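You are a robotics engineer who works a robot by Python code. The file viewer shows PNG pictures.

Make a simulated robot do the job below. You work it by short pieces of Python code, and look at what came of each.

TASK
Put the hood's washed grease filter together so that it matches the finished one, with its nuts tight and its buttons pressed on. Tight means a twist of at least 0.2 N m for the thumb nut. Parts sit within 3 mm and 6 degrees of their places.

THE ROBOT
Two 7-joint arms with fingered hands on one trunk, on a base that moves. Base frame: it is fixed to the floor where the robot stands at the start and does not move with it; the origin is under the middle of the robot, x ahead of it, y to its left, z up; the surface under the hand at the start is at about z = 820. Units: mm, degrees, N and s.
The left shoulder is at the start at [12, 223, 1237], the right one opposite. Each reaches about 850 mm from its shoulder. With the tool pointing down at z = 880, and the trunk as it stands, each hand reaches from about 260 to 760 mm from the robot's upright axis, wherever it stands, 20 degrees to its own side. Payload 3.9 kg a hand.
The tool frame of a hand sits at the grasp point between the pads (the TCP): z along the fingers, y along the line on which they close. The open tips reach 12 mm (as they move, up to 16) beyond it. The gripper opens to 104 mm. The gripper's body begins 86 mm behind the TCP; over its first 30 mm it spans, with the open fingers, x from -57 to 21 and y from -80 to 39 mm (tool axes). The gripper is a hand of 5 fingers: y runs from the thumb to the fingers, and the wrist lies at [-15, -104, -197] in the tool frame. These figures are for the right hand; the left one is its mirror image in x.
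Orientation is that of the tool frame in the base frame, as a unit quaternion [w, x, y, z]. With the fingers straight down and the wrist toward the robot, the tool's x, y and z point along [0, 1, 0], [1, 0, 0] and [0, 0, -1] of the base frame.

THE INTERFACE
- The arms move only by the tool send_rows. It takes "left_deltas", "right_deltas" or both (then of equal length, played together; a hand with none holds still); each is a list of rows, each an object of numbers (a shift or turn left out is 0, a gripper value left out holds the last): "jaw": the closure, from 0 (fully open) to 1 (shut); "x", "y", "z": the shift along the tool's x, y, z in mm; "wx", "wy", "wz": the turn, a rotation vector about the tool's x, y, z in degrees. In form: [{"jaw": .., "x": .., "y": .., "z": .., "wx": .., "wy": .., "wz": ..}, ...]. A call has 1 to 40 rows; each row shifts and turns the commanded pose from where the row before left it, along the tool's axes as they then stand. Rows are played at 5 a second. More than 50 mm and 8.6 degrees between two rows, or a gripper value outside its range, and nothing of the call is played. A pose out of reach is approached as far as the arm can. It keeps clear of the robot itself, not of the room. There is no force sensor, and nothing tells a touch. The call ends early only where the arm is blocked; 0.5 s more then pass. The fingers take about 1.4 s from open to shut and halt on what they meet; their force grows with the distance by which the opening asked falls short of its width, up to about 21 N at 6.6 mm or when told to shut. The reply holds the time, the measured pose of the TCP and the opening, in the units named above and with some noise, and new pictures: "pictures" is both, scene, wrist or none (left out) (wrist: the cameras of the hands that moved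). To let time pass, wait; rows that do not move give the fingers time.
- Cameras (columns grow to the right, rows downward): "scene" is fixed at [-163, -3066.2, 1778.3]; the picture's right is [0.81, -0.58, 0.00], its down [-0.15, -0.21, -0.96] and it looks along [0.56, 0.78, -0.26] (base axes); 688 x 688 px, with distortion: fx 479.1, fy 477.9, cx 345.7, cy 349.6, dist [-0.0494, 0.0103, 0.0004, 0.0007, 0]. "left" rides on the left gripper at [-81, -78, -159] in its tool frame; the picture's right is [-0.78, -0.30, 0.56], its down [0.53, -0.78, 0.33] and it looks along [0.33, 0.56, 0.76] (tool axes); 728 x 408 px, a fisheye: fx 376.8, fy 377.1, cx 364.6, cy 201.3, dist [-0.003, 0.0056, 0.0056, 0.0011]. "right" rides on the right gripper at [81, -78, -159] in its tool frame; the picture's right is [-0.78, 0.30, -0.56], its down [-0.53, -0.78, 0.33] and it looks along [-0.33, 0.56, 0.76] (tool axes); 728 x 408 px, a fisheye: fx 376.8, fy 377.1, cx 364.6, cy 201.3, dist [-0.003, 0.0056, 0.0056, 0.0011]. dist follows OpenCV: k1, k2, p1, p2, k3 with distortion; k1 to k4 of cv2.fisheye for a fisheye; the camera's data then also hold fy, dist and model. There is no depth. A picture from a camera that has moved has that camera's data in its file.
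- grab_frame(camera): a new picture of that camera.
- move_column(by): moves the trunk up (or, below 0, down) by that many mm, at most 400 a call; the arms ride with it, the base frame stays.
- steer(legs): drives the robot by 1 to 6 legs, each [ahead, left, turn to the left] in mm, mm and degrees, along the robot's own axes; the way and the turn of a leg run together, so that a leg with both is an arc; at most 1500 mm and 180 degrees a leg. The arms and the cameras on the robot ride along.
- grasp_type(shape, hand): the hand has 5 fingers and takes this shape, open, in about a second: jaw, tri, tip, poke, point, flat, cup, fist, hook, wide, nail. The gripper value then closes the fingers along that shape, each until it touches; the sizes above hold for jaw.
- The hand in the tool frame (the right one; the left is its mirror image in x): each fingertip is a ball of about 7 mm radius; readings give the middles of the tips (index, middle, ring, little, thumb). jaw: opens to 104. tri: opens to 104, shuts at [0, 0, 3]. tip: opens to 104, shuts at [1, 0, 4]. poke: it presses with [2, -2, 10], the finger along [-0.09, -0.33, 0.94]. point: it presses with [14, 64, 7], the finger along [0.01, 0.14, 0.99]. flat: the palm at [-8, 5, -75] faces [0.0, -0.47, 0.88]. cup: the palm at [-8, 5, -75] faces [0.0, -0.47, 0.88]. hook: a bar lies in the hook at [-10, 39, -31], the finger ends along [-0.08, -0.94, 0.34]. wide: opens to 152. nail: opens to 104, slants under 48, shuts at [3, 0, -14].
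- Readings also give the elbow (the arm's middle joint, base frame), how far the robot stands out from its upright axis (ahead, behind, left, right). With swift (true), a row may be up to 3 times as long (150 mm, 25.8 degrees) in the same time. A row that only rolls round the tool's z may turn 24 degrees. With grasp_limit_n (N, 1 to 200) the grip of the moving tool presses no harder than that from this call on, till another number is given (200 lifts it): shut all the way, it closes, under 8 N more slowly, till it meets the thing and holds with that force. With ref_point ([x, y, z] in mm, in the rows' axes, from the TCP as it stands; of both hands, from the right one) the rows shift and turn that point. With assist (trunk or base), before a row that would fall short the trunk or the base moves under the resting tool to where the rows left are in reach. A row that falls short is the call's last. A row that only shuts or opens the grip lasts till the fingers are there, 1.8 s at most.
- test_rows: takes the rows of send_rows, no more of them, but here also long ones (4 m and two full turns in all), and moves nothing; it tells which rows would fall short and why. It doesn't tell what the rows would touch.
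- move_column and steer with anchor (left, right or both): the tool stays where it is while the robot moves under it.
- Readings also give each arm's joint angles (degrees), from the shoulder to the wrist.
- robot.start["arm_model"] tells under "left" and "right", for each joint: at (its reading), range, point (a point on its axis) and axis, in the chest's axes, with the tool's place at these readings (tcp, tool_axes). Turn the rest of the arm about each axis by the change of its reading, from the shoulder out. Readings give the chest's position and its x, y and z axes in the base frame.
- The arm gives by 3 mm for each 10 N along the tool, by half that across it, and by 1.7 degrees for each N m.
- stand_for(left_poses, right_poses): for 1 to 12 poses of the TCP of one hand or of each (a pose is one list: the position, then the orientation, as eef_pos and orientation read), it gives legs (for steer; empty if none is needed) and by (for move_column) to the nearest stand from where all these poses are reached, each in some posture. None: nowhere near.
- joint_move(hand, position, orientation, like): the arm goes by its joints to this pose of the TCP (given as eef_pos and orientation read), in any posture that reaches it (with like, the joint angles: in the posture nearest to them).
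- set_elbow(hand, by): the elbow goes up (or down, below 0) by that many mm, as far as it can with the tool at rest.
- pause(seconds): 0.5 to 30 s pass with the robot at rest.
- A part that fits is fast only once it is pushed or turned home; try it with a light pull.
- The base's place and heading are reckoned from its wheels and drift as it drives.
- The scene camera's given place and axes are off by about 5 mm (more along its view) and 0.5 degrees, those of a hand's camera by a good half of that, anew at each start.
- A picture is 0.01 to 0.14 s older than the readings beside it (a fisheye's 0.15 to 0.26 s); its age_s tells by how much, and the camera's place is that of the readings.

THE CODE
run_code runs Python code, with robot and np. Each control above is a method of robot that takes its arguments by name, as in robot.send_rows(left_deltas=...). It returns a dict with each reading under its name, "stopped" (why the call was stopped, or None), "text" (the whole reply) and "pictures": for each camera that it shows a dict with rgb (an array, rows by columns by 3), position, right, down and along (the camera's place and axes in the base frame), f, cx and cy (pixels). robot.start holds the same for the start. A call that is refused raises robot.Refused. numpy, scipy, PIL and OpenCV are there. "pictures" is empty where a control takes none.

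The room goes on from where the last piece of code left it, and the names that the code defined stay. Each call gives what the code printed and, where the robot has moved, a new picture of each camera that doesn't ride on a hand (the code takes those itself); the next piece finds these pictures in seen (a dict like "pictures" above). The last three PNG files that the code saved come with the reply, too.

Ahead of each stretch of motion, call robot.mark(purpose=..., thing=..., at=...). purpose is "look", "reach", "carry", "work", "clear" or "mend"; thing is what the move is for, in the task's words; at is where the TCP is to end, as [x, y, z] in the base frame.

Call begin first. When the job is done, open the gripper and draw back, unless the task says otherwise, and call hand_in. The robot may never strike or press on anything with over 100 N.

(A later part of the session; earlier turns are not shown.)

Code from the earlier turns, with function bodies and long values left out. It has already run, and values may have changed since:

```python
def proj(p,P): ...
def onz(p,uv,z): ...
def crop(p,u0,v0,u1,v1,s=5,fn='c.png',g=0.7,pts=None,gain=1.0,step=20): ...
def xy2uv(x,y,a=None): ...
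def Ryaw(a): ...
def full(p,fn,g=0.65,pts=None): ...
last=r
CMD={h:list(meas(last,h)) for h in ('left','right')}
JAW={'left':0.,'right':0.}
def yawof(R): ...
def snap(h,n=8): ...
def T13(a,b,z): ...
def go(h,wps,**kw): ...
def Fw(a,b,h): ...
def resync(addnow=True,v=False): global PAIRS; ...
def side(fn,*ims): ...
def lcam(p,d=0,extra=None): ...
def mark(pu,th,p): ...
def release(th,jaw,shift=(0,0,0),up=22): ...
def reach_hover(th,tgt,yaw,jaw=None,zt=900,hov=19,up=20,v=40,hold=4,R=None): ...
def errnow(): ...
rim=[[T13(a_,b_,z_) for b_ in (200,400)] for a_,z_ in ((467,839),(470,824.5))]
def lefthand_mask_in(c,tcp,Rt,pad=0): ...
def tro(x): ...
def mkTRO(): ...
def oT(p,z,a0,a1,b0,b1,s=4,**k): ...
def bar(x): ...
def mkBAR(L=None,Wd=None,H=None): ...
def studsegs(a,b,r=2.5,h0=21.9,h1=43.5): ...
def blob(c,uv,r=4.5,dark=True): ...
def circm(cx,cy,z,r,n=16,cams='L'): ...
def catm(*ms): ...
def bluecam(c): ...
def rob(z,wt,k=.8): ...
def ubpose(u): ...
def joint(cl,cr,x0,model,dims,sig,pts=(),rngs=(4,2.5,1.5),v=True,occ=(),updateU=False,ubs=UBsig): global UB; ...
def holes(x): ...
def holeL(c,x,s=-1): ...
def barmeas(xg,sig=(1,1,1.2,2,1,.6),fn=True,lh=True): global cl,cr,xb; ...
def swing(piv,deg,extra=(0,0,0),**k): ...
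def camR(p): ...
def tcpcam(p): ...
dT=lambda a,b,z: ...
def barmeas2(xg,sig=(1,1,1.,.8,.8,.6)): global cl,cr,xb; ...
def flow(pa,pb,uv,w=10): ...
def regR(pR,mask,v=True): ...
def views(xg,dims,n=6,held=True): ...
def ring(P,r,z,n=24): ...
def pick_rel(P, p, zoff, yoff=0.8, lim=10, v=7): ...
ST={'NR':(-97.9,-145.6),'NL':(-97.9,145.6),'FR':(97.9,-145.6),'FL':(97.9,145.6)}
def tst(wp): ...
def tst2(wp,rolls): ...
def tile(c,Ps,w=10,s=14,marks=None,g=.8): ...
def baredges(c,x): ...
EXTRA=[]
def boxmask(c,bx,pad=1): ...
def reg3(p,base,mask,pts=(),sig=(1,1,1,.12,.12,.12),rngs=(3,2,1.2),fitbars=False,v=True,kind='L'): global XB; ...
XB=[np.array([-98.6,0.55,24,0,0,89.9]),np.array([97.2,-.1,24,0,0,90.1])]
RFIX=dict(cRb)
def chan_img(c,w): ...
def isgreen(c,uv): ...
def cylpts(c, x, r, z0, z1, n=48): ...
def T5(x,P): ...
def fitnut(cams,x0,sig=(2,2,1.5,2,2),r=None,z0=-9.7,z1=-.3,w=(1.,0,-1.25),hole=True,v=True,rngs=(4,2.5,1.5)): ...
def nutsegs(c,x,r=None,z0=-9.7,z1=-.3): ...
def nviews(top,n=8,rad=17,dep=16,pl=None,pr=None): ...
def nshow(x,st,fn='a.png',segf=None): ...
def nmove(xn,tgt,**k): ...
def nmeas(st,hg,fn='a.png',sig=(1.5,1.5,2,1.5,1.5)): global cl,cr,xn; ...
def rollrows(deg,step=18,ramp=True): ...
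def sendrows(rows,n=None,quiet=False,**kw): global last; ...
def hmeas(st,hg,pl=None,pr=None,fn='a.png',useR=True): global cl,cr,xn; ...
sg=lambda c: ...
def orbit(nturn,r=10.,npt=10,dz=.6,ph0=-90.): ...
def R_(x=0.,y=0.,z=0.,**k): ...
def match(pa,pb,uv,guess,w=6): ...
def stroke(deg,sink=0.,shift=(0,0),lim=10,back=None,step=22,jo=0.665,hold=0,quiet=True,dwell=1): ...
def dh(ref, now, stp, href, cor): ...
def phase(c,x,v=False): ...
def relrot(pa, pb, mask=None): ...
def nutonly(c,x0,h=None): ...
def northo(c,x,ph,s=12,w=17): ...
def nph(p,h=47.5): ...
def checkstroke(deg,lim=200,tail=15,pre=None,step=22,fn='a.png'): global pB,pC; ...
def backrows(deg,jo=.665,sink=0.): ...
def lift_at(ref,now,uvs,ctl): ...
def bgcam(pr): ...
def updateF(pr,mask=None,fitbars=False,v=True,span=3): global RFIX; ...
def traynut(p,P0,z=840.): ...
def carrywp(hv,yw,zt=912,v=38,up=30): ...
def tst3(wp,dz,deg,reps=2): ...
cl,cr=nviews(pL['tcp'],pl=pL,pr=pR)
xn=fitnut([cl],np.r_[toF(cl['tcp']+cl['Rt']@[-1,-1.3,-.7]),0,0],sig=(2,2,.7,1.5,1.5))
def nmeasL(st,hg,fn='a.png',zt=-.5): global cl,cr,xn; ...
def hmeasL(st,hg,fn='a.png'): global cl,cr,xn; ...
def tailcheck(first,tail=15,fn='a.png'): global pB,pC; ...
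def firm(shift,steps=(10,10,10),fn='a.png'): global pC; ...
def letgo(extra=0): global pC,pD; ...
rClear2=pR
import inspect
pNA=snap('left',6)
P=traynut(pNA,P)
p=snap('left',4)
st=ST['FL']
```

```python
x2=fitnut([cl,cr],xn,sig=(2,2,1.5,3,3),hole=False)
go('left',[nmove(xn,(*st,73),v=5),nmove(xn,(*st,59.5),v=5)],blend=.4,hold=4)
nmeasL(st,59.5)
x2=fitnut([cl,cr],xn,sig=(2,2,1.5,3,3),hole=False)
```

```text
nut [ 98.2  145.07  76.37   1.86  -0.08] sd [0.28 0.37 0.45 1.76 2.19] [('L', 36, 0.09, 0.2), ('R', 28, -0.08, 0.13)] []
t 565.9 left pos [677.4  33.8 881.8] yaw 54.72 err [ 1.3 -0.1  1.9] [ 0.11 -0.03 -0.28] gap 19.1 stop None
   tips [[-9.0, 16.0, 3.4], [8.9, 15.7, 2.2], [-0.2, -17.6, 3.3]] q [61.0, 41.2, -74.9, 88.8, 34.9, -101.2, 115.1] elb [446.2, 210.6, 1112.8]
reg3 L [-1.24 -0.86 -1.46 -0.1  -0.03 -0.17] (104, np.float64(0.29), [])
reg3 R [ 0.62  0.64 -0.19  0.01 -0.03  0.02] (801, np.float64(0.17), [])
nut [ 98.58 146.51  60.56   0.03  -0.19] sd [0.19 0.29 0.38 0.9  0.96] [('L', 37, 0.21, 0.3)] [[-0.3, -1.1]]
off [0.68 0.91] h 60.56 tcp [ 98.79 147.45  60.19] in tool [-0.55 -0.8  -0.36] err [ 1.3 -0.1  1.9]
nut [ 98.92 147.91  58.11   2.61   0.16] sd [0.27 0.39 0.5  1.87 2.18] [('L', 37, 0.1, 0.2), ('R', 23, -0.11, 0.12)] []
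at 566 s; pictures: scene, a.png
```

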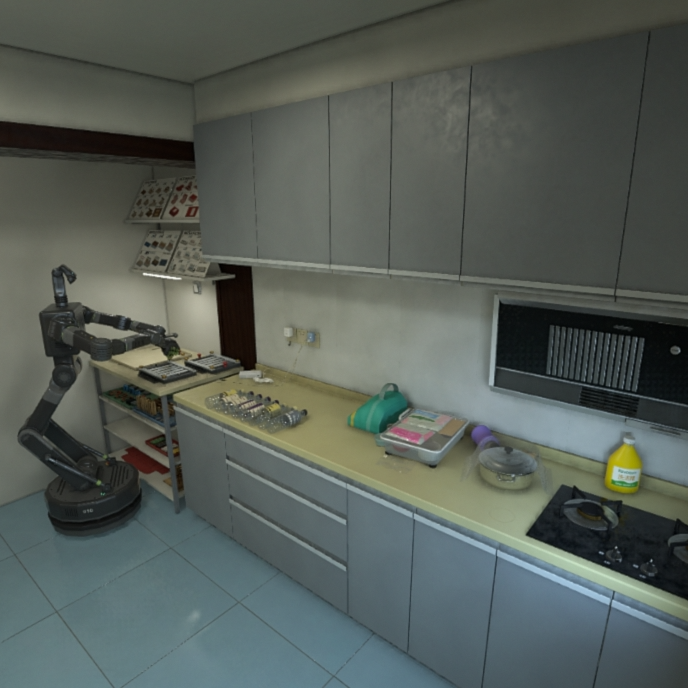

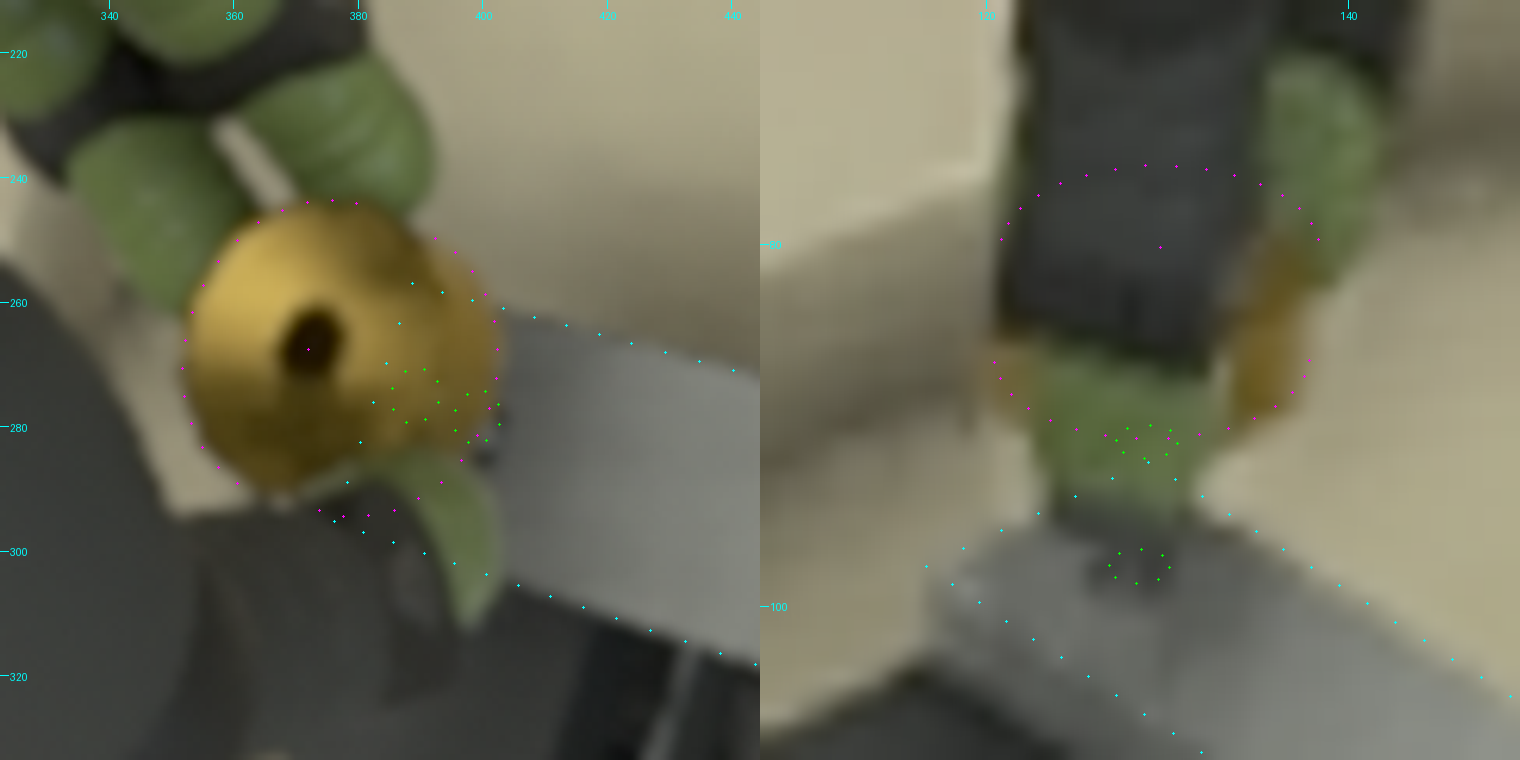

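```python
print(XB)
p0=CMD['left'][0].copy(); d=Fw(-.8,-1.7,0)-Fw(0,0,0)
go('left',[dict(p=p0+d,v=3),dict(p=p0+d+[0,0,-4.5],v=3)],blend=.3,hold=4)
nmeasL(st,55)
x2=fitnut([cl,cr],xn,sig=(2,2,1.5,3,3),hole=False)
```

```text
[array([-98.00087972,   0.39781237,  23.93827824,   0.        ,   0.        ,  89.7751036 ]), array([97.1931896 , -0.78996441, 24.30828939,  0.        ,  0.        , 90.34568276])]
t 567.4 left pos [677.7  31.4 875.1] yaw 54.72 err [ 2.1 -0.7 -0.3] [ 0.11 -0.03 -0.28] gap 18.8 stop None
   tips [[-9.0, 16.0, 3.4], [9.6, 16.7, 3.7], [0.6, -17.6, 2.8]] q [60.5, 40.8, -75.0, 88.4, 34.5, -100.9, 115.4] elb [445.5, 211.0, 1110.1]
reg3 L [-0.87 -0.34 -0.39 -0.14 -0.06 -0.22] (101, np.float64(0.27), [])
reg3 R [ 0.56  0.46 -0.12  0.01 -0.03  0.01] (813, np.float64(0.18), [])
nut [ 97.46 144.77  55.36  -0.16  -0.18] sd [0.18 0.29 0.38 0.9  0.96] [('L', 37, 0.16, 0.26)] [[-0.1, -1.2]]
off [-0.44 -0.83] h 55.36 tcp [ 97.69 145.7   55.01] in tool [-0.52 -0.8  -0.36] err [ 2.1 -0.7 -0.3]
nut [ 97.78 146.32  52.76   2.    -0.33] sd [0.27 0.39 0.53 1.78 2.23] [('L', 37, 0.09, 0.19), ('R', 22, -0.26, 0.26)] []
at 567 s; pictures: scene, a.png
```

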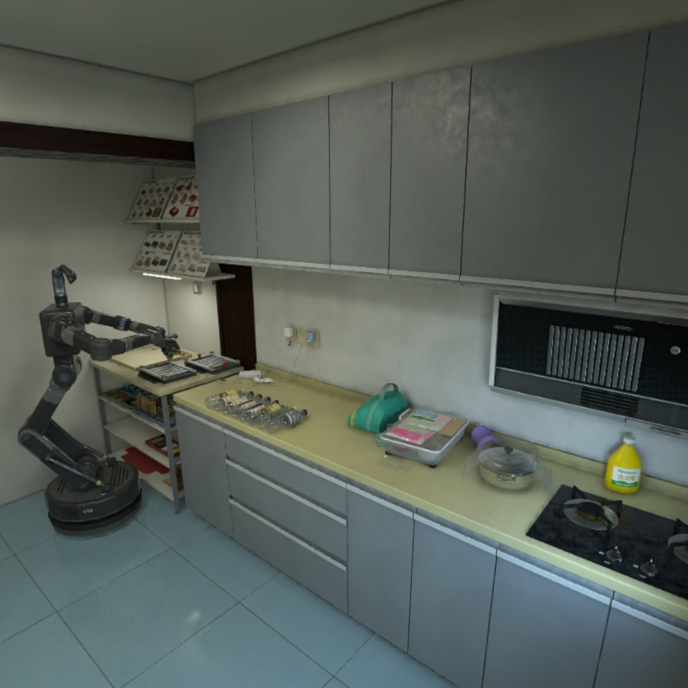

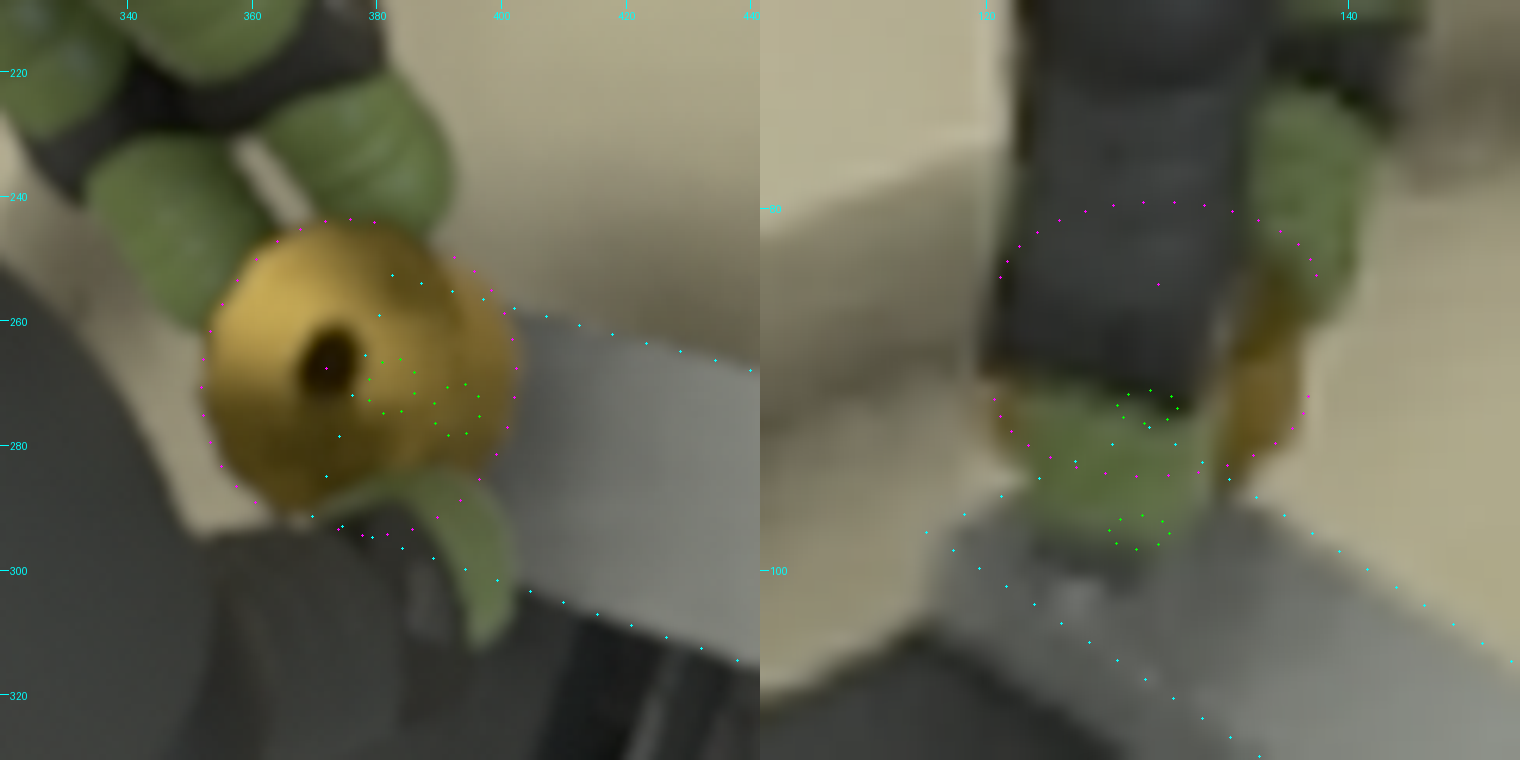

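```python
p0=CMD['left'][0].copy()
go('left',[dict(p=p0+[0,0,-3.8],v=3)],blend=0,hold=2)
NT_=np.array([-.2,-.8,0.])
mark('work','thumb nut',Fw(*st,48))
sendrows([R_(z=.9)]+rollrows(190,18)+[R_(),R_(z=-1.0,jaw=.665),R_()]+rollrows(-190,23.5)+[R_()]*3)
it=hmeasL(st,51)
```

```text
t 568.3 left pos [675.9  31.8 873.4] yaw 54.72 err [ 0.3 -0.3  1.8] [ 0.15 -0.28 -0.28] gap 18.8 stop None
   tips [[-9.0, 16.0, 3.4], [9.6, 16.7, 3.7], [0.6, -17.6, 2.8]] q [60.3, 40.7, -75.1, 88.1, 34.3, -100.5, 115.5] elb [443.8, 212.4, 1110.4]
t 575.5 left pos [676.1  31.9 872.5] yaw 54.62 err [ 0.5 -0.2  0.8] [-0.07 -0.21 -0.38] gap 34.3 stop None
   tips [[-8.6, 23.8, 4.0], [9.2, 24.4, 3.8], [0.3, -25.8, 2.8]] q [65.7, 41.4, -83.4, 88.1, 39.3, -97.7, 119.0] elb [454.8, 214.6, 1131.0]
reg3 L [-1.6  -2.25 -0.81 -0.15 -0.11 -0.33] (97, np.float64(0.36), [])
reg3 R [ 0.39  0.35 -0.45  0.01 -0.03  0.  ] (794, np.float64(0.17), [])
nut [ 97.6  145.91  50.97   0.03  -0.  ] sd [0.13 0.38 0.57 0.3  0.3 ] [('L', 46, 0.16, 0.21)] []
off [-0.3   0.31] h 50.97 hR 50.81 tcp [ 97.61 145.49  51.8 ] in tool [0.32 0.27 0.83] err [ 0.5 -0.2  0.8] phase (22.0, 0.19)
at 575 s; pictures: scene, a.png
```

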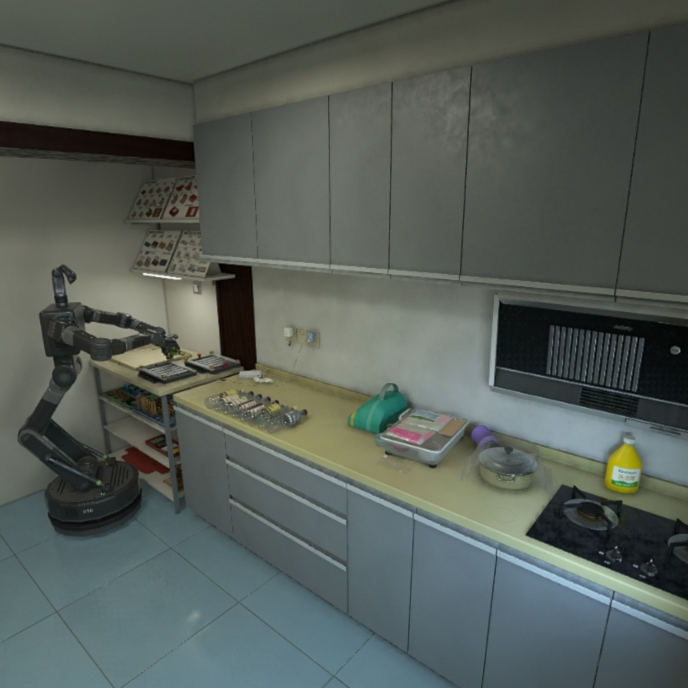

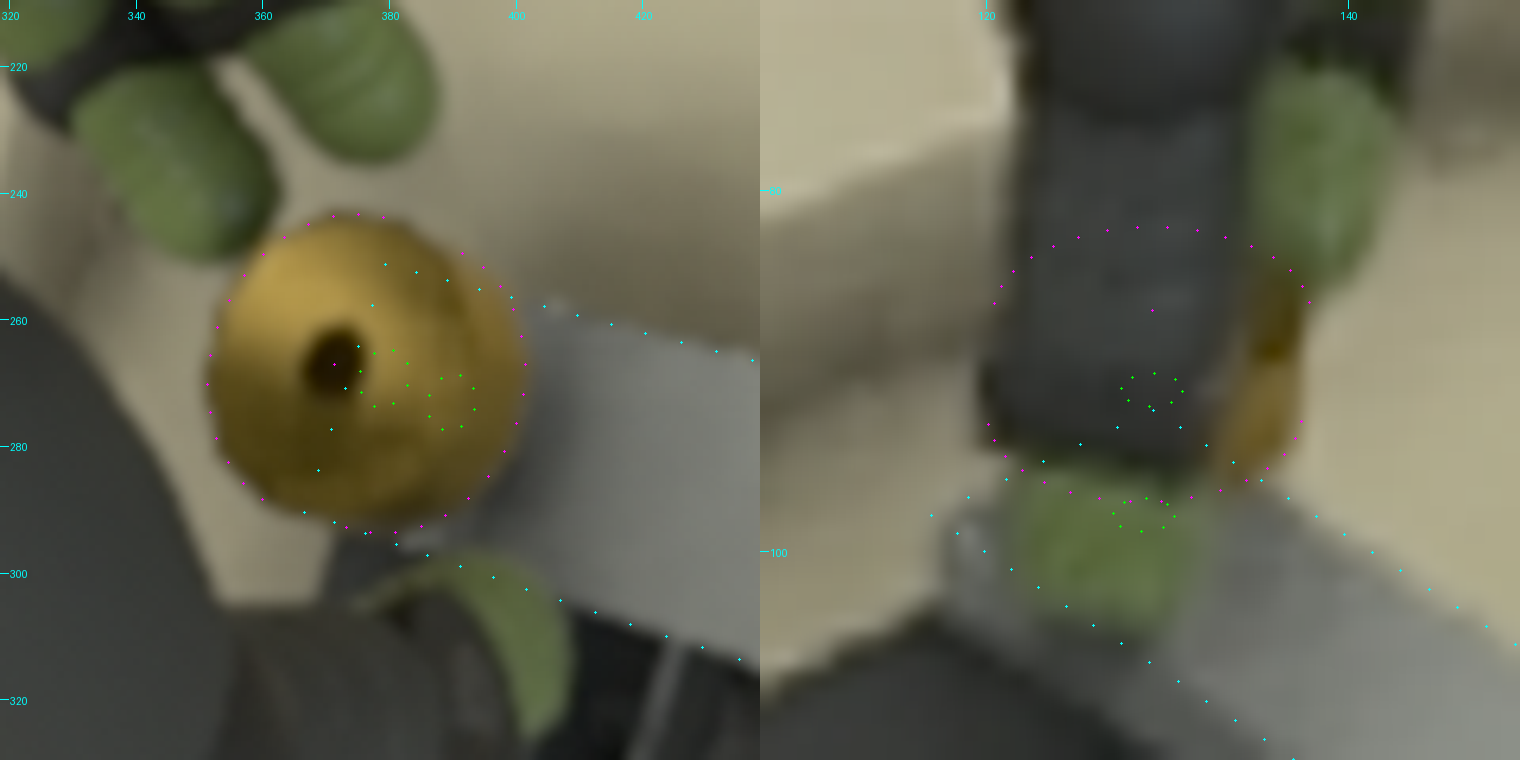

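```python
def barend(pa,pb,a=97.2,b=-150):
    out=[]
    for P_ in (Fw(a-11,b-6,30),Fw(a+11,b-6,30),Fw(a,b+35,32)):
        uv=proj(RFIX,P_); out.append(np.round(flow(pa,pb,np.round(uv).astype(int),7),2))
    ref=np.round(flow(pa,pb,np.round(proj(RFIX,Fw(-97.9,-145.6,42))).astype(int),14),2)
    sc=proj(RFIX,Fw(a,b,33))-proj(RFIX,Fw(a,b,32))
    return out,'ref',ref,'px/mm',sc.round(2)
rF0=snap('right',8); print(barend(rClear2,rF0))
stroke(190,sink=.7,shift=(.2,.4))
for i in range(3): stroke(190,sink=.45,hold=3 if i==2 else 0)
it=hmeasL(st,49); r1=snap('right',8); print(barend(rF0,r1))
```

```text
([array([-0.2 , -0.4 ,  0.98]), array([ 0.  , -0.2 ,  0.99]), array([0.4 , 0.  , 0.99])], 'ref', array([ 0.  , -0.6 ,  0.98]), 'px/mm', array([ 0.24, -0.57]))
reg3 L [-0.85 -1.08 -0.56 -0.1  -0.04 -0.2 ] (90, np.float64(0.27), [])
reg3 R [ 0.44  0.25 -0.4   0.01 -0.03 -0.01] (807, np.float64(0.17), [])
nut [ 97.52 145.84  49.08   0.03  -0.01] sd [0.12 0.37 0.56 0.3  0.3 ] [('L', 46, 0.15, 0.2)] []
off [-0.38  0.24] h 49.08 hR 48.59 tcp [ 97.47 146.3   48.86] in tool [-0.36 -0.28 -0.22] err [ 0.4 -0.6 -0.1] phase (20.3, 0.21)
([array([-0.2 ,  0.  ,  0.99]), array([-0.2 ,  0.  ,  0.99]), array([-0.4 ,  0.  ,  0.99])], 'ref', array([-0.2 ,  0.  ,  0.99]), 'px/mm', array([ 0.24, -0.57]))
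at 605 s; pictures: scene, a.png
```

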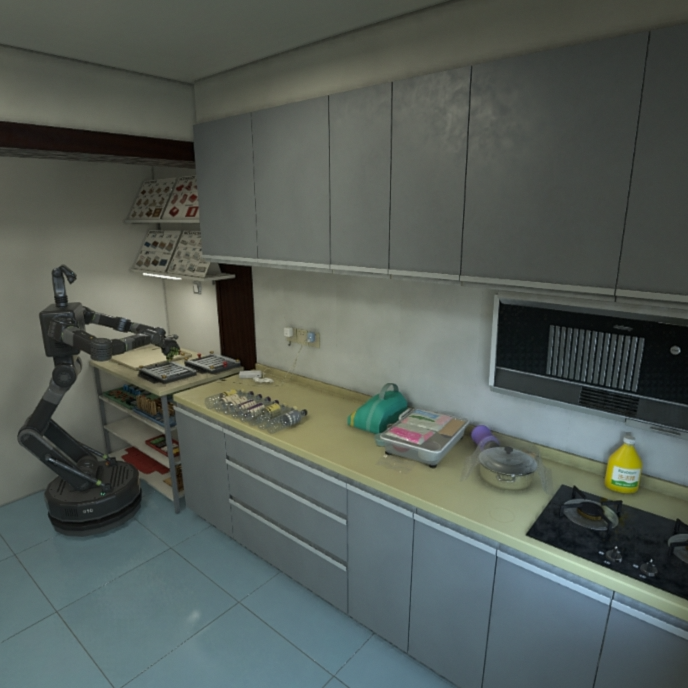

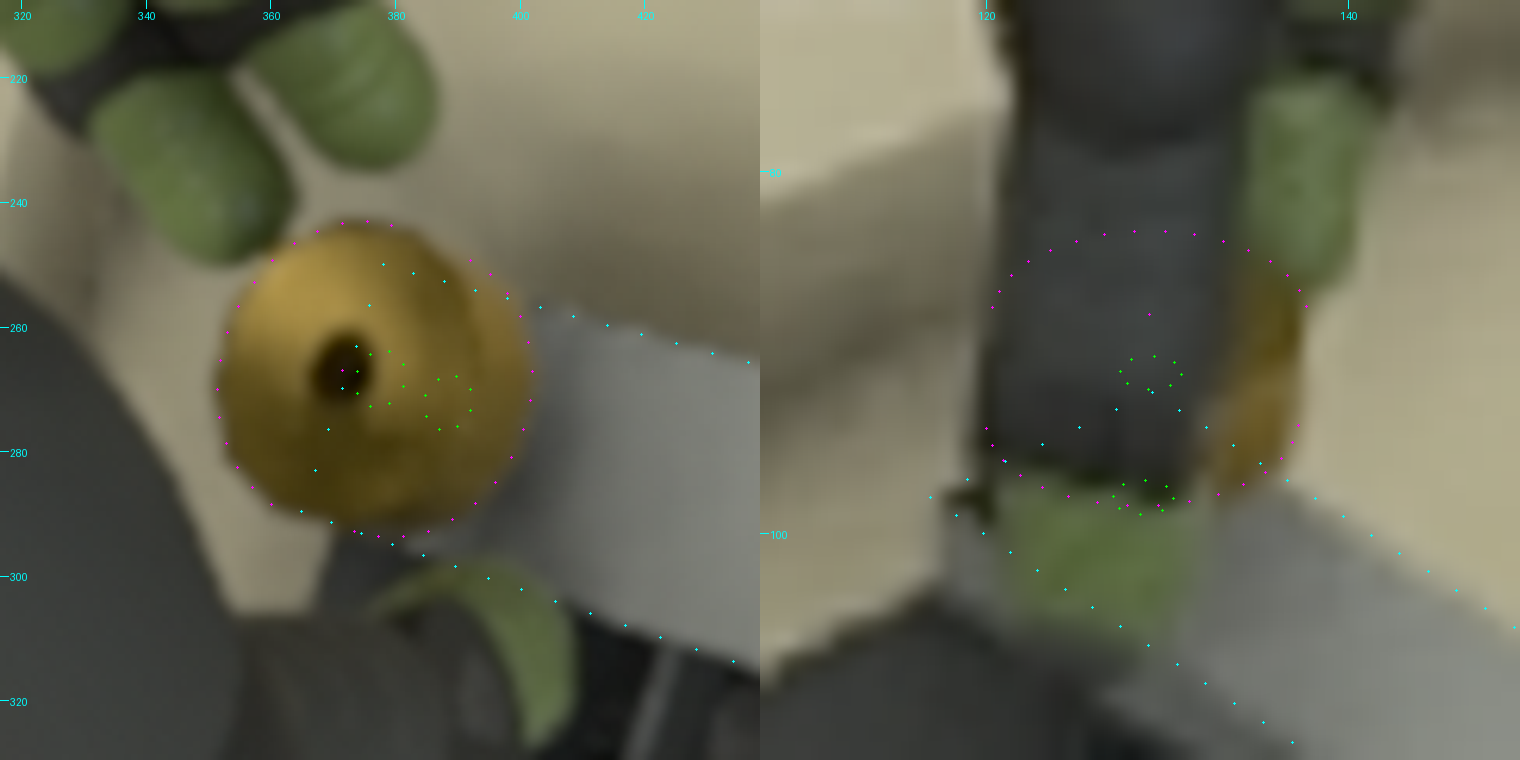

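```python
TOT=950
def lifted(r):
    o=barend(rF0,r); d=np.mean([x[1] for x in o[0][:2]])-o[2][1]; return round(-d/.57,2),o[0]
stroke(190,sink=.45); TOT+=190
r1=snap('right',5); print(TOT,lifted(r1))
done=False
if lifted(r1)[0]<.5:
    sendrows([dict(jaw=1.0)]+rollrows(95,22)+[R_()],grasp_limit_n=10,quiet=True); TOT+=95
    r1=snap('right',5); print(TOT,lifted(r1))
    if lifted(r1)[0]<.5:
        sendrows(rollrows(95,22)+[R_()],quiet=True); TOT+=95
        r1=snap('right',5); print(TOT,lifted(r1))
p=snap('left',4); print(nph(p)[:2],yawof(CMD['left'][1]),errnow().round(1))
side('a.png',crop(rF0,150,80,340,260,4,None),crop(r1,150,80,340,260,4,None))
```

```text
1140 (np.float64(-0.0), [array([-0.4 , -0.2 ,  0.98]), array([-0.8 , -0.2 ,  0.98]), array([-0.4 ,  0.  ,  0.99])])
1235 (np.float64(0.35), [array([0.2 , 0.  , 0.99]), array([0.2 , 0.  , 0.99]), array([0., 0., 1.])])
1330 (np.float64(0.7), [array([0.  , 0.6 , 0.98]), array([0.  , 0.2 , 0.98]), array([-3.2 , -1.6 ,  0.99])])
((26.0, 0.17), array([-0.3, -0.7,  0.5])) -134.99975831063546 [ 1.1  1.  -1.5]
at 616 s; pictures: scene, a.png
```

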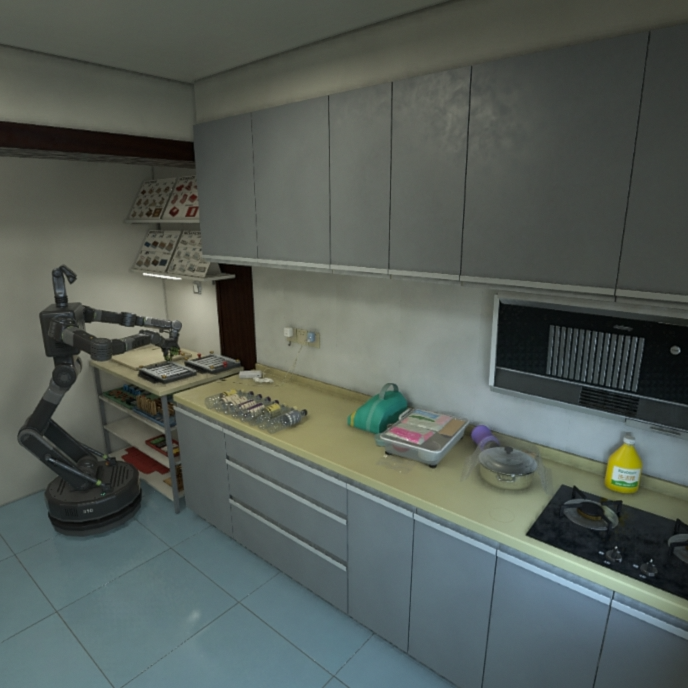

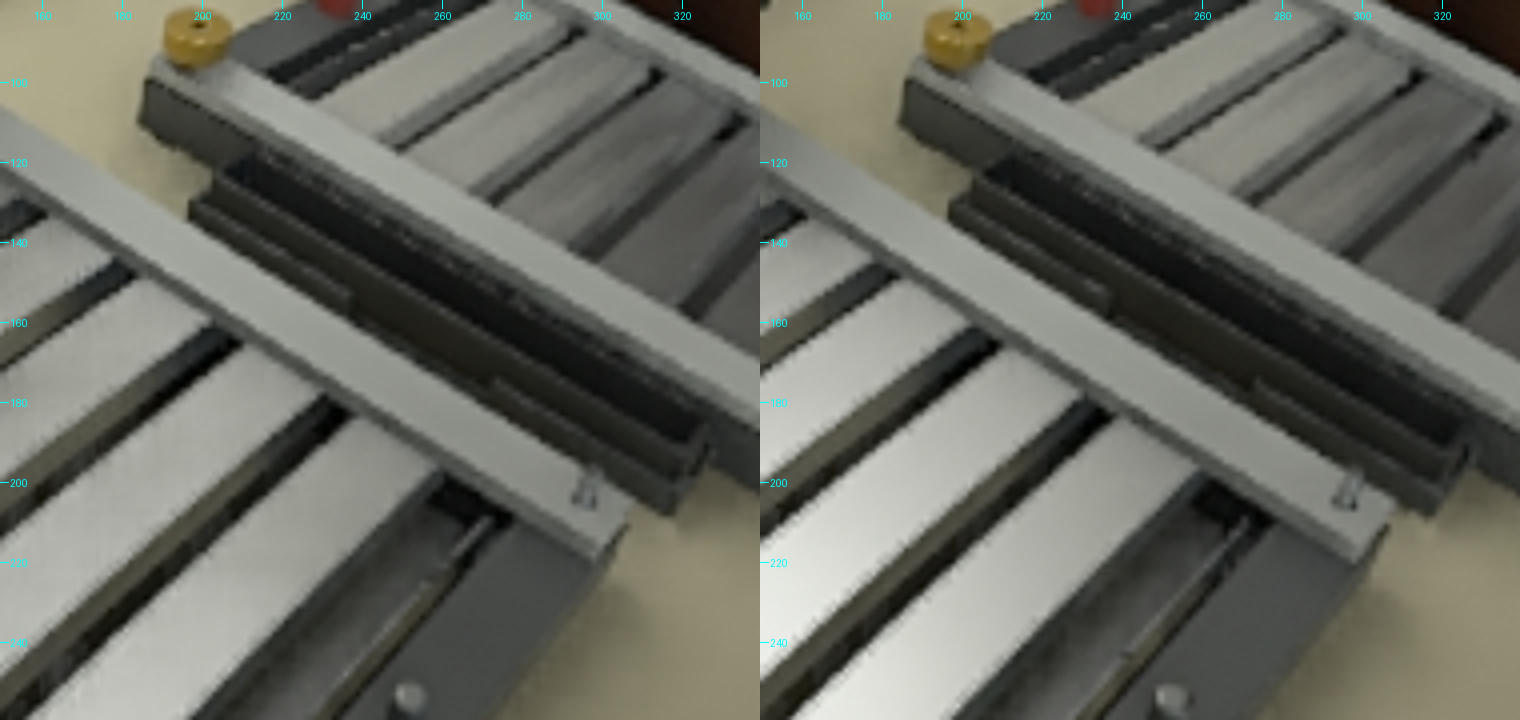

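```python
sendrows(backrows(190,sink=.35)+[R_()]*3,quiet=True)
it=hmeasL(st,48); r1=snap('right',6); print(lifted(r1),barend(rF0,r1)[2])
```

```text
reg3 L [-0.89 -0.54 -0.44 -0.18 -0.09 -0.28] (89, np.float64(0.27), [])
reg3 R [ 0.4   0.37 -0.43  0.   -0.04  0.01] (792, np.float64(0.17), [])
nut [ 97.57 145.93  47.96   0.02  -0.01] sd [0.12 0.37 0.57 0.3  0.3 ] [('L', 47, 0.17, 0.2)] []
off [-0.33  0.33] h 47.96 hR 47.65 tcp [ 97.42 146.5   49.06] in tool [-0.52 -0.28  1.1 ] err [ 0.6 -0.1 -0.1] phase (28.0, 0.17)
(np.float64(-0.0), [array([0., 0., 1.]), array([0., 0., 1.]), array([0., 0., 1.])]) [0. 0. 1.]
at 620 s; pictures: scene, a.png
```

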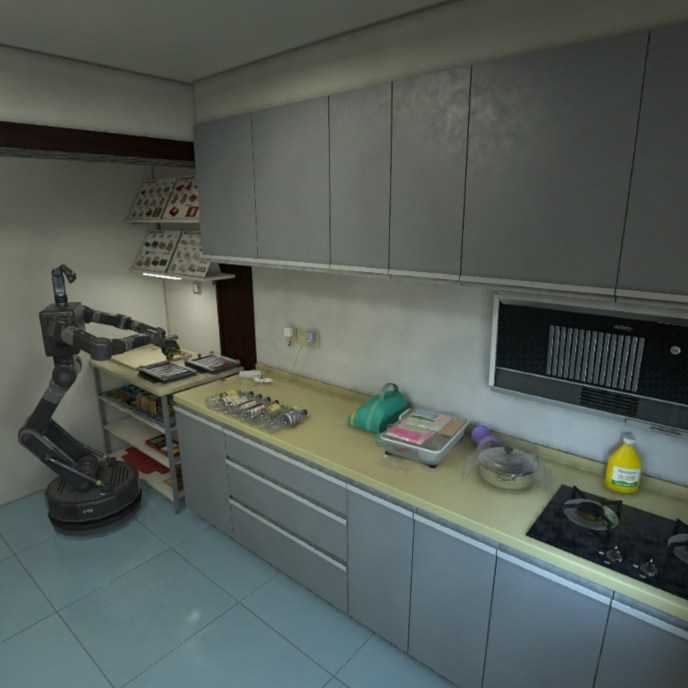

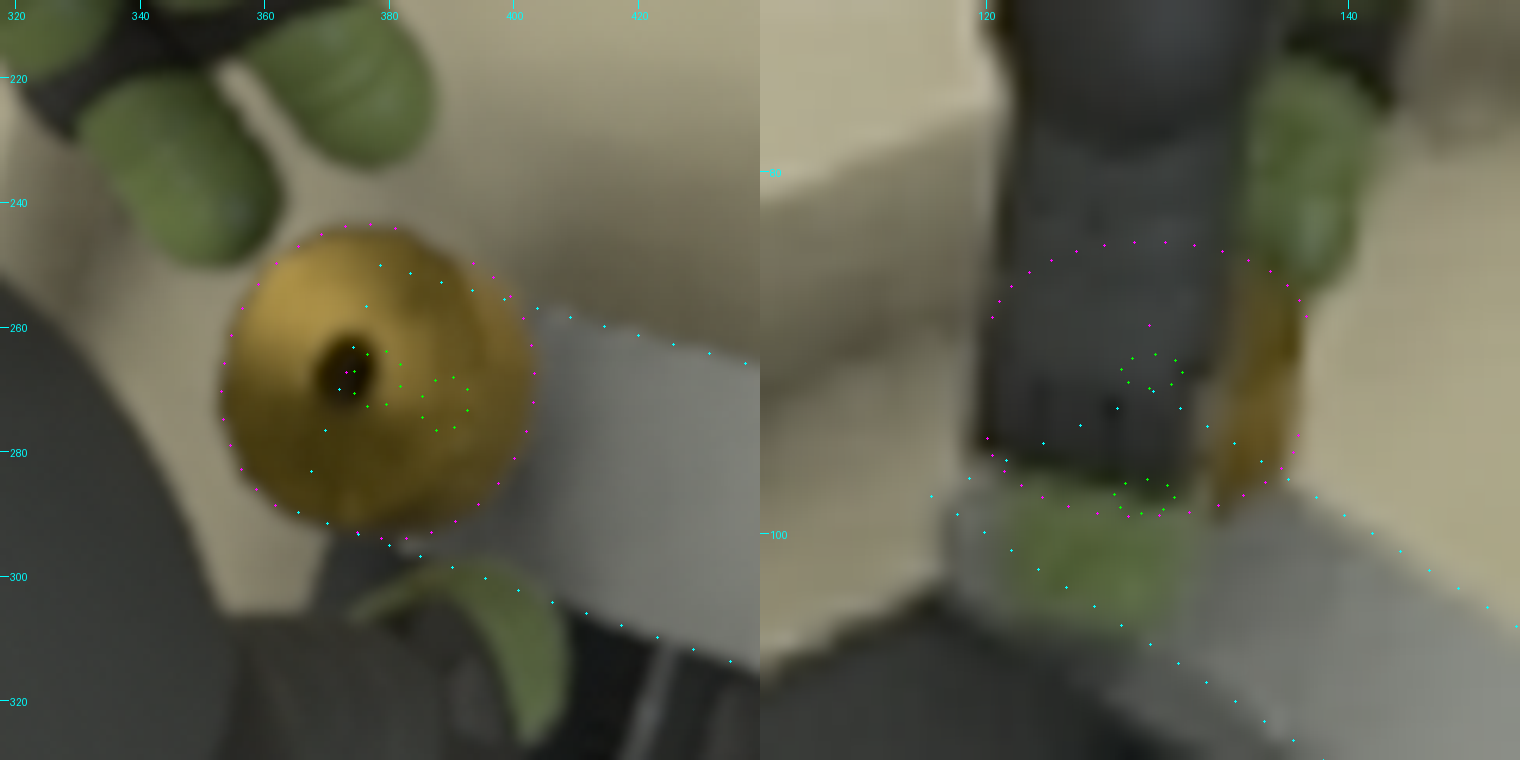

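```python
def lifted(r):
    e=[flow(rF0,r,uv,6) for uv in((298,214),(303,207))]; f=[flow(rF0,r,uv,7) for uv in((319,200),(252,253),(268,206))]
    return round(float(-(np.mean([x[1] for x in e])-np.median([x[1] for x in f]))/.57),2),np.array(e+f)[:,:2].tolist()
sendrows([R_(z=.6),dict(jaw=1.0)],grasp_limit_n=10,quiet=True); used=0
for s_ in (70,60,60):
    sendrows(rollrows(s_,22)+[R_()],quiet=True); TOT+=s_; used+=s_
    r1=snap('right',5); L_=lifted(r1); print(TOT,L_)
    if L_[0]>.7: break
p=snap('left',4); print(nph(p)[:2],yawof(CMD['left'][1]),errnow().round(1))
side('a.png',crop(rF0,260,170,340,240,9,None),crop(r1,260,170,340,240,9,None))
```

```text
1400 (0.18, [[0.2, 0.2], [0.0, 0.0], [0.0, 0.0], [0.2, 0.4], [-0.2, 0.2]])
1460 (-0.0, [[0.0, 0.4], [0.0, 0.0], [0.0, 0.0], [0.0, 0.4], [0.0, 0.2]])
1520 (0.18, [[-0.4, 0.0], [0.0, -0.2], [-0.2, 0.0], [-0.4, 0.0], [0.0, -0.2]])
((23.2, 0.22), array([-1.5, -1.2,  0.5])) -134.99975831063546 [ 0.6 -0.3 -0.8]
at 627 s; pictures: scene, a.png
```

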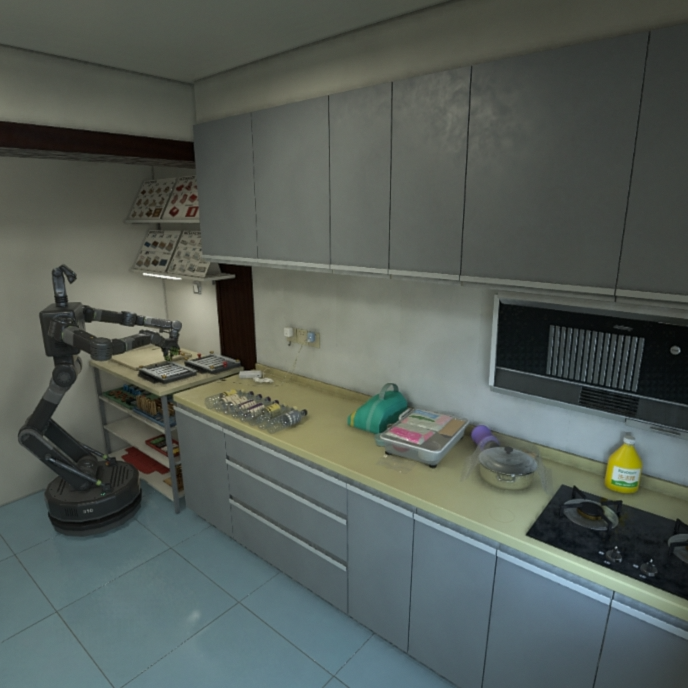

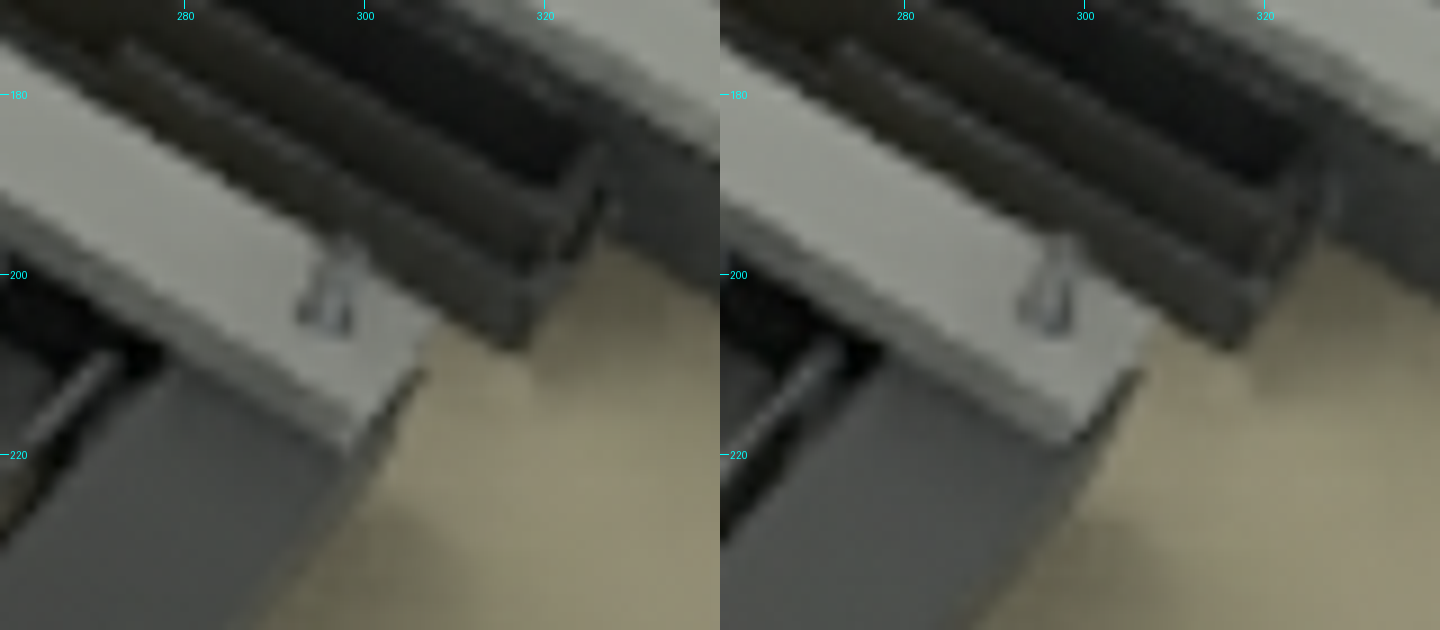

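```python
print(np.array(last['left_fingertips']))
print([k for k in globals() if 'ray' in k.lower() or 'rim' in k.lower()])
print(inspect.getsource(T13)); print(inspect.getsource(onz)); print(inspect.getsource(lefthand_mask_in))
c=lcam(pNA)
for z in (835,840,845):
    print(z,[xy2uv(*onz(c,uv,z)[:2],13.3).round(1).tolist() for uv in((347,156),(385,118),(420,138),(500,218),(600,326),(290,222))])
```

```text
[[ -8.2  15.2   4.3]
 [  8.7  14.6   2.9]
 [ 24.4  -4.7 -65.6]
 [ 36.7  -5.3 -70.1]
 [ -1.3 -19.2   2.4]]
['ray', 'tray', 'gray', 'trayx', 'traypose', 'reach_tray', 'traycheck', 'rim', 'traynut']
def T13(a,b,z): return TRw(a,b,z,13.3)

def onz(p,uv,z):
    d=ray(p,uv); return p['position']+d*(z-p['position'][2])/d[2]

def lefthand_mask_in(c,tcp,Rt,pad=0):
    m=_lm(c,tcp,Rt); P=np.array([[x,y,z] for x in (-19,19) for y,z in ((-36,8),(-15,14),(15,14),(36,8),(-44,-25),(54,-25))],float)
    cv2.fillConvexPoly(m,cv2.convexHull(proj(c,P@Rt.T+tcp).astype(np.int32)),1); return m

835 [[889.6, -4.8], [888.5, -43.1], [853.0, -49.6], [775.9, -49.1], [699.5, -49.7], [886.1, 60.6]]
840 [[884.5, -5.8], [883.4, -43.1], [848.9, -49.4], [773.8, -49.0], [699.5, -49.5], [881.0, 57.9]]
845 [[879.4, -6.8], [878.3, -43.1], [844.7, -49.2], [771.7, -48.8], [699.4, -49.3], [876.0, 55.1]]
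at 627 s; pictures: none, as the robot has not moved
```

```python
EXTRA.append([[84,131,32],[112,160,49]])
release('thumb nut',.665)
PB0=T13(844,19.5,840.)
tg=PB0+[0,0,1.]-Ryaw(12)[:,1]*2.5
r=reach_hover('thumb nut',tg,12,zt=912,hov=21,up=22,hold=5); resync()
pNB=snap('left',6); P=traynut(pNB,PB0); full(pNB,'a.png')
```

```text
t 636.0 left pos [815.7 211.7 862.7] yaw 11.45 err [ 1.3 -0.9  0.7] [-0.02  0.16 -0.55] gap 35.5 stop None
   tips [[-8.1, 23.2, 3.7], [8.6, 23.8, 4.0], [0.1, -26.3, 1.6]] q [73.9, 53.0, -97.1, 53.6, 66.5, -37.7, 45.8] elb [434.3, 266.8, 1173.6]
nut [279.62 292.57  18.21   0.    -0.  ] sd [0.12 0.11 0.01 0.01 0.01] [('L', 48, -0.02, 0.13)] [[-0.0, -0.3]]
[850.4  18.8] in tool [ 0.4  7.1 22.3]
at 636 s; pictures: scene, b.png, a.png
```

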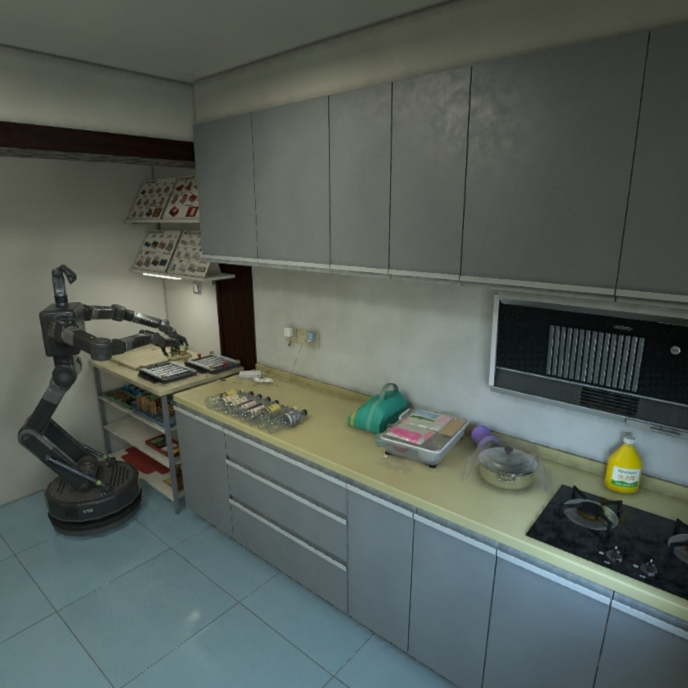

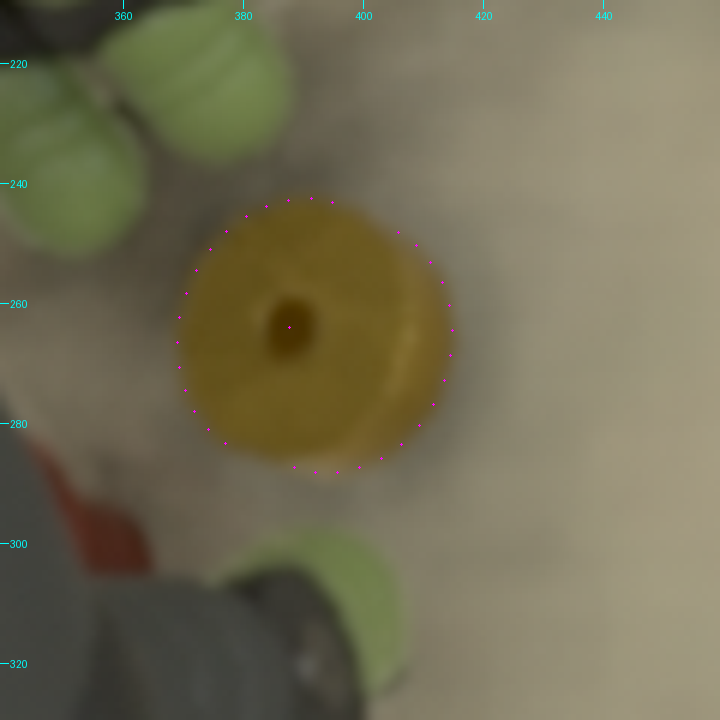

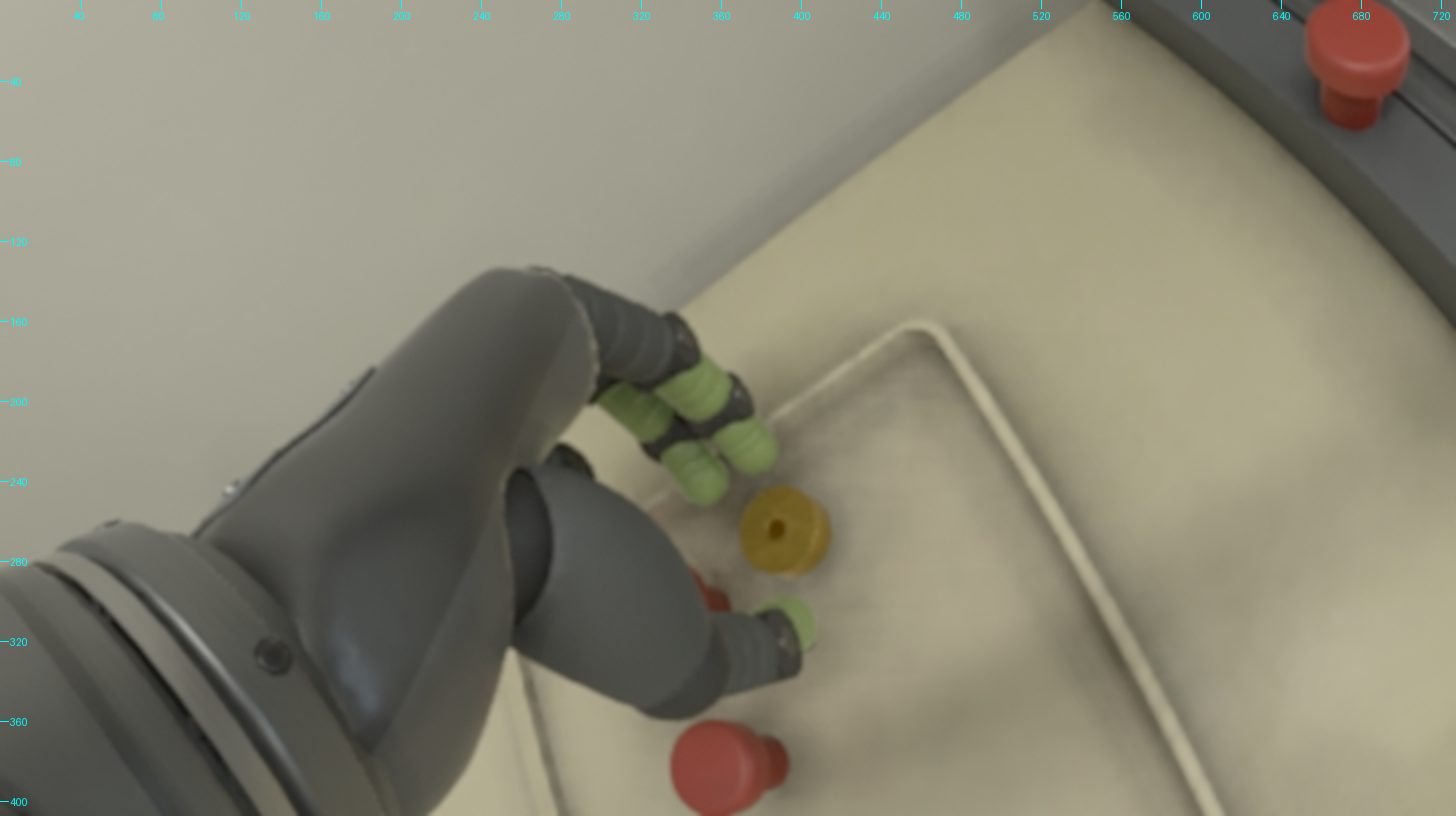

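```python
def ridge(p,u0,v0,u1,v1,n=12,half=7):
    A=np.asarray(p['rgb'],np.float32).mean(2); d=np.array([u1-u0,v1-v0],float); d/=np.linalg.norm(d); nr=np.array([-d[1],d[0]])
    out=[]; s=np.arange(-half,half+.01,.25); prof=[]
    from scipy.ndimage import map_coordinates
    for t in np.linspace(0,1,n):
        q=np.array([u0,v0])+t*np.array([u1-u0,v1-v0]); v=np.mean([map_coordinates(A,(q+d*k+s[:,None]*nr)[:,::-1].T,order=1) for k in(-1,0,1)],0)
        out.append(q+nr*s[np.argmax(v)])
    return np.array(out)
cA=lcam(pNA); cB=lcam(pNB)
rA=ridge(pNA,352,152,383,122); rB=ridge(pNB,392,204,446,167)
for z in (834,838,842,846,850):
    print(z,np.mean([xy2uv(*onz(cA,uv,z)[:2],13.3) for uv in rA],0).round(1),np.mean([xy2uv(*onz(cB,uv,z)[:2],13.3) for uv in rB],0).round(1))
side('a.png',crop(pNA,330,100,430,200,7.5,None,pts=None),crop(pNB,380,140,480,240,7.5,None))
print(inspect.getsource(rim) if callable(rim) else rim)
```

```text
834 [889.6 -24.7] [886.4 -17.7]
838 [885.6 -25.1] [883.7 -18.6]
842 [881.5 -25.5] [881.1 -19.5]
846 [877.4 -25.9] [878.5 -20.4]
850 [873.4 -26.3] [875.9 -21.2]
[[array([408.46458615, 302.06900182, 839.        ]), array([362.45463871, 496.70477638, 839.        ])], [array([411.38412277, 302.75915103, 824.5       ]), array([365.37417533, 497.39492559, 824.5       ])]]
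at 636 s; pictures: a.png
```

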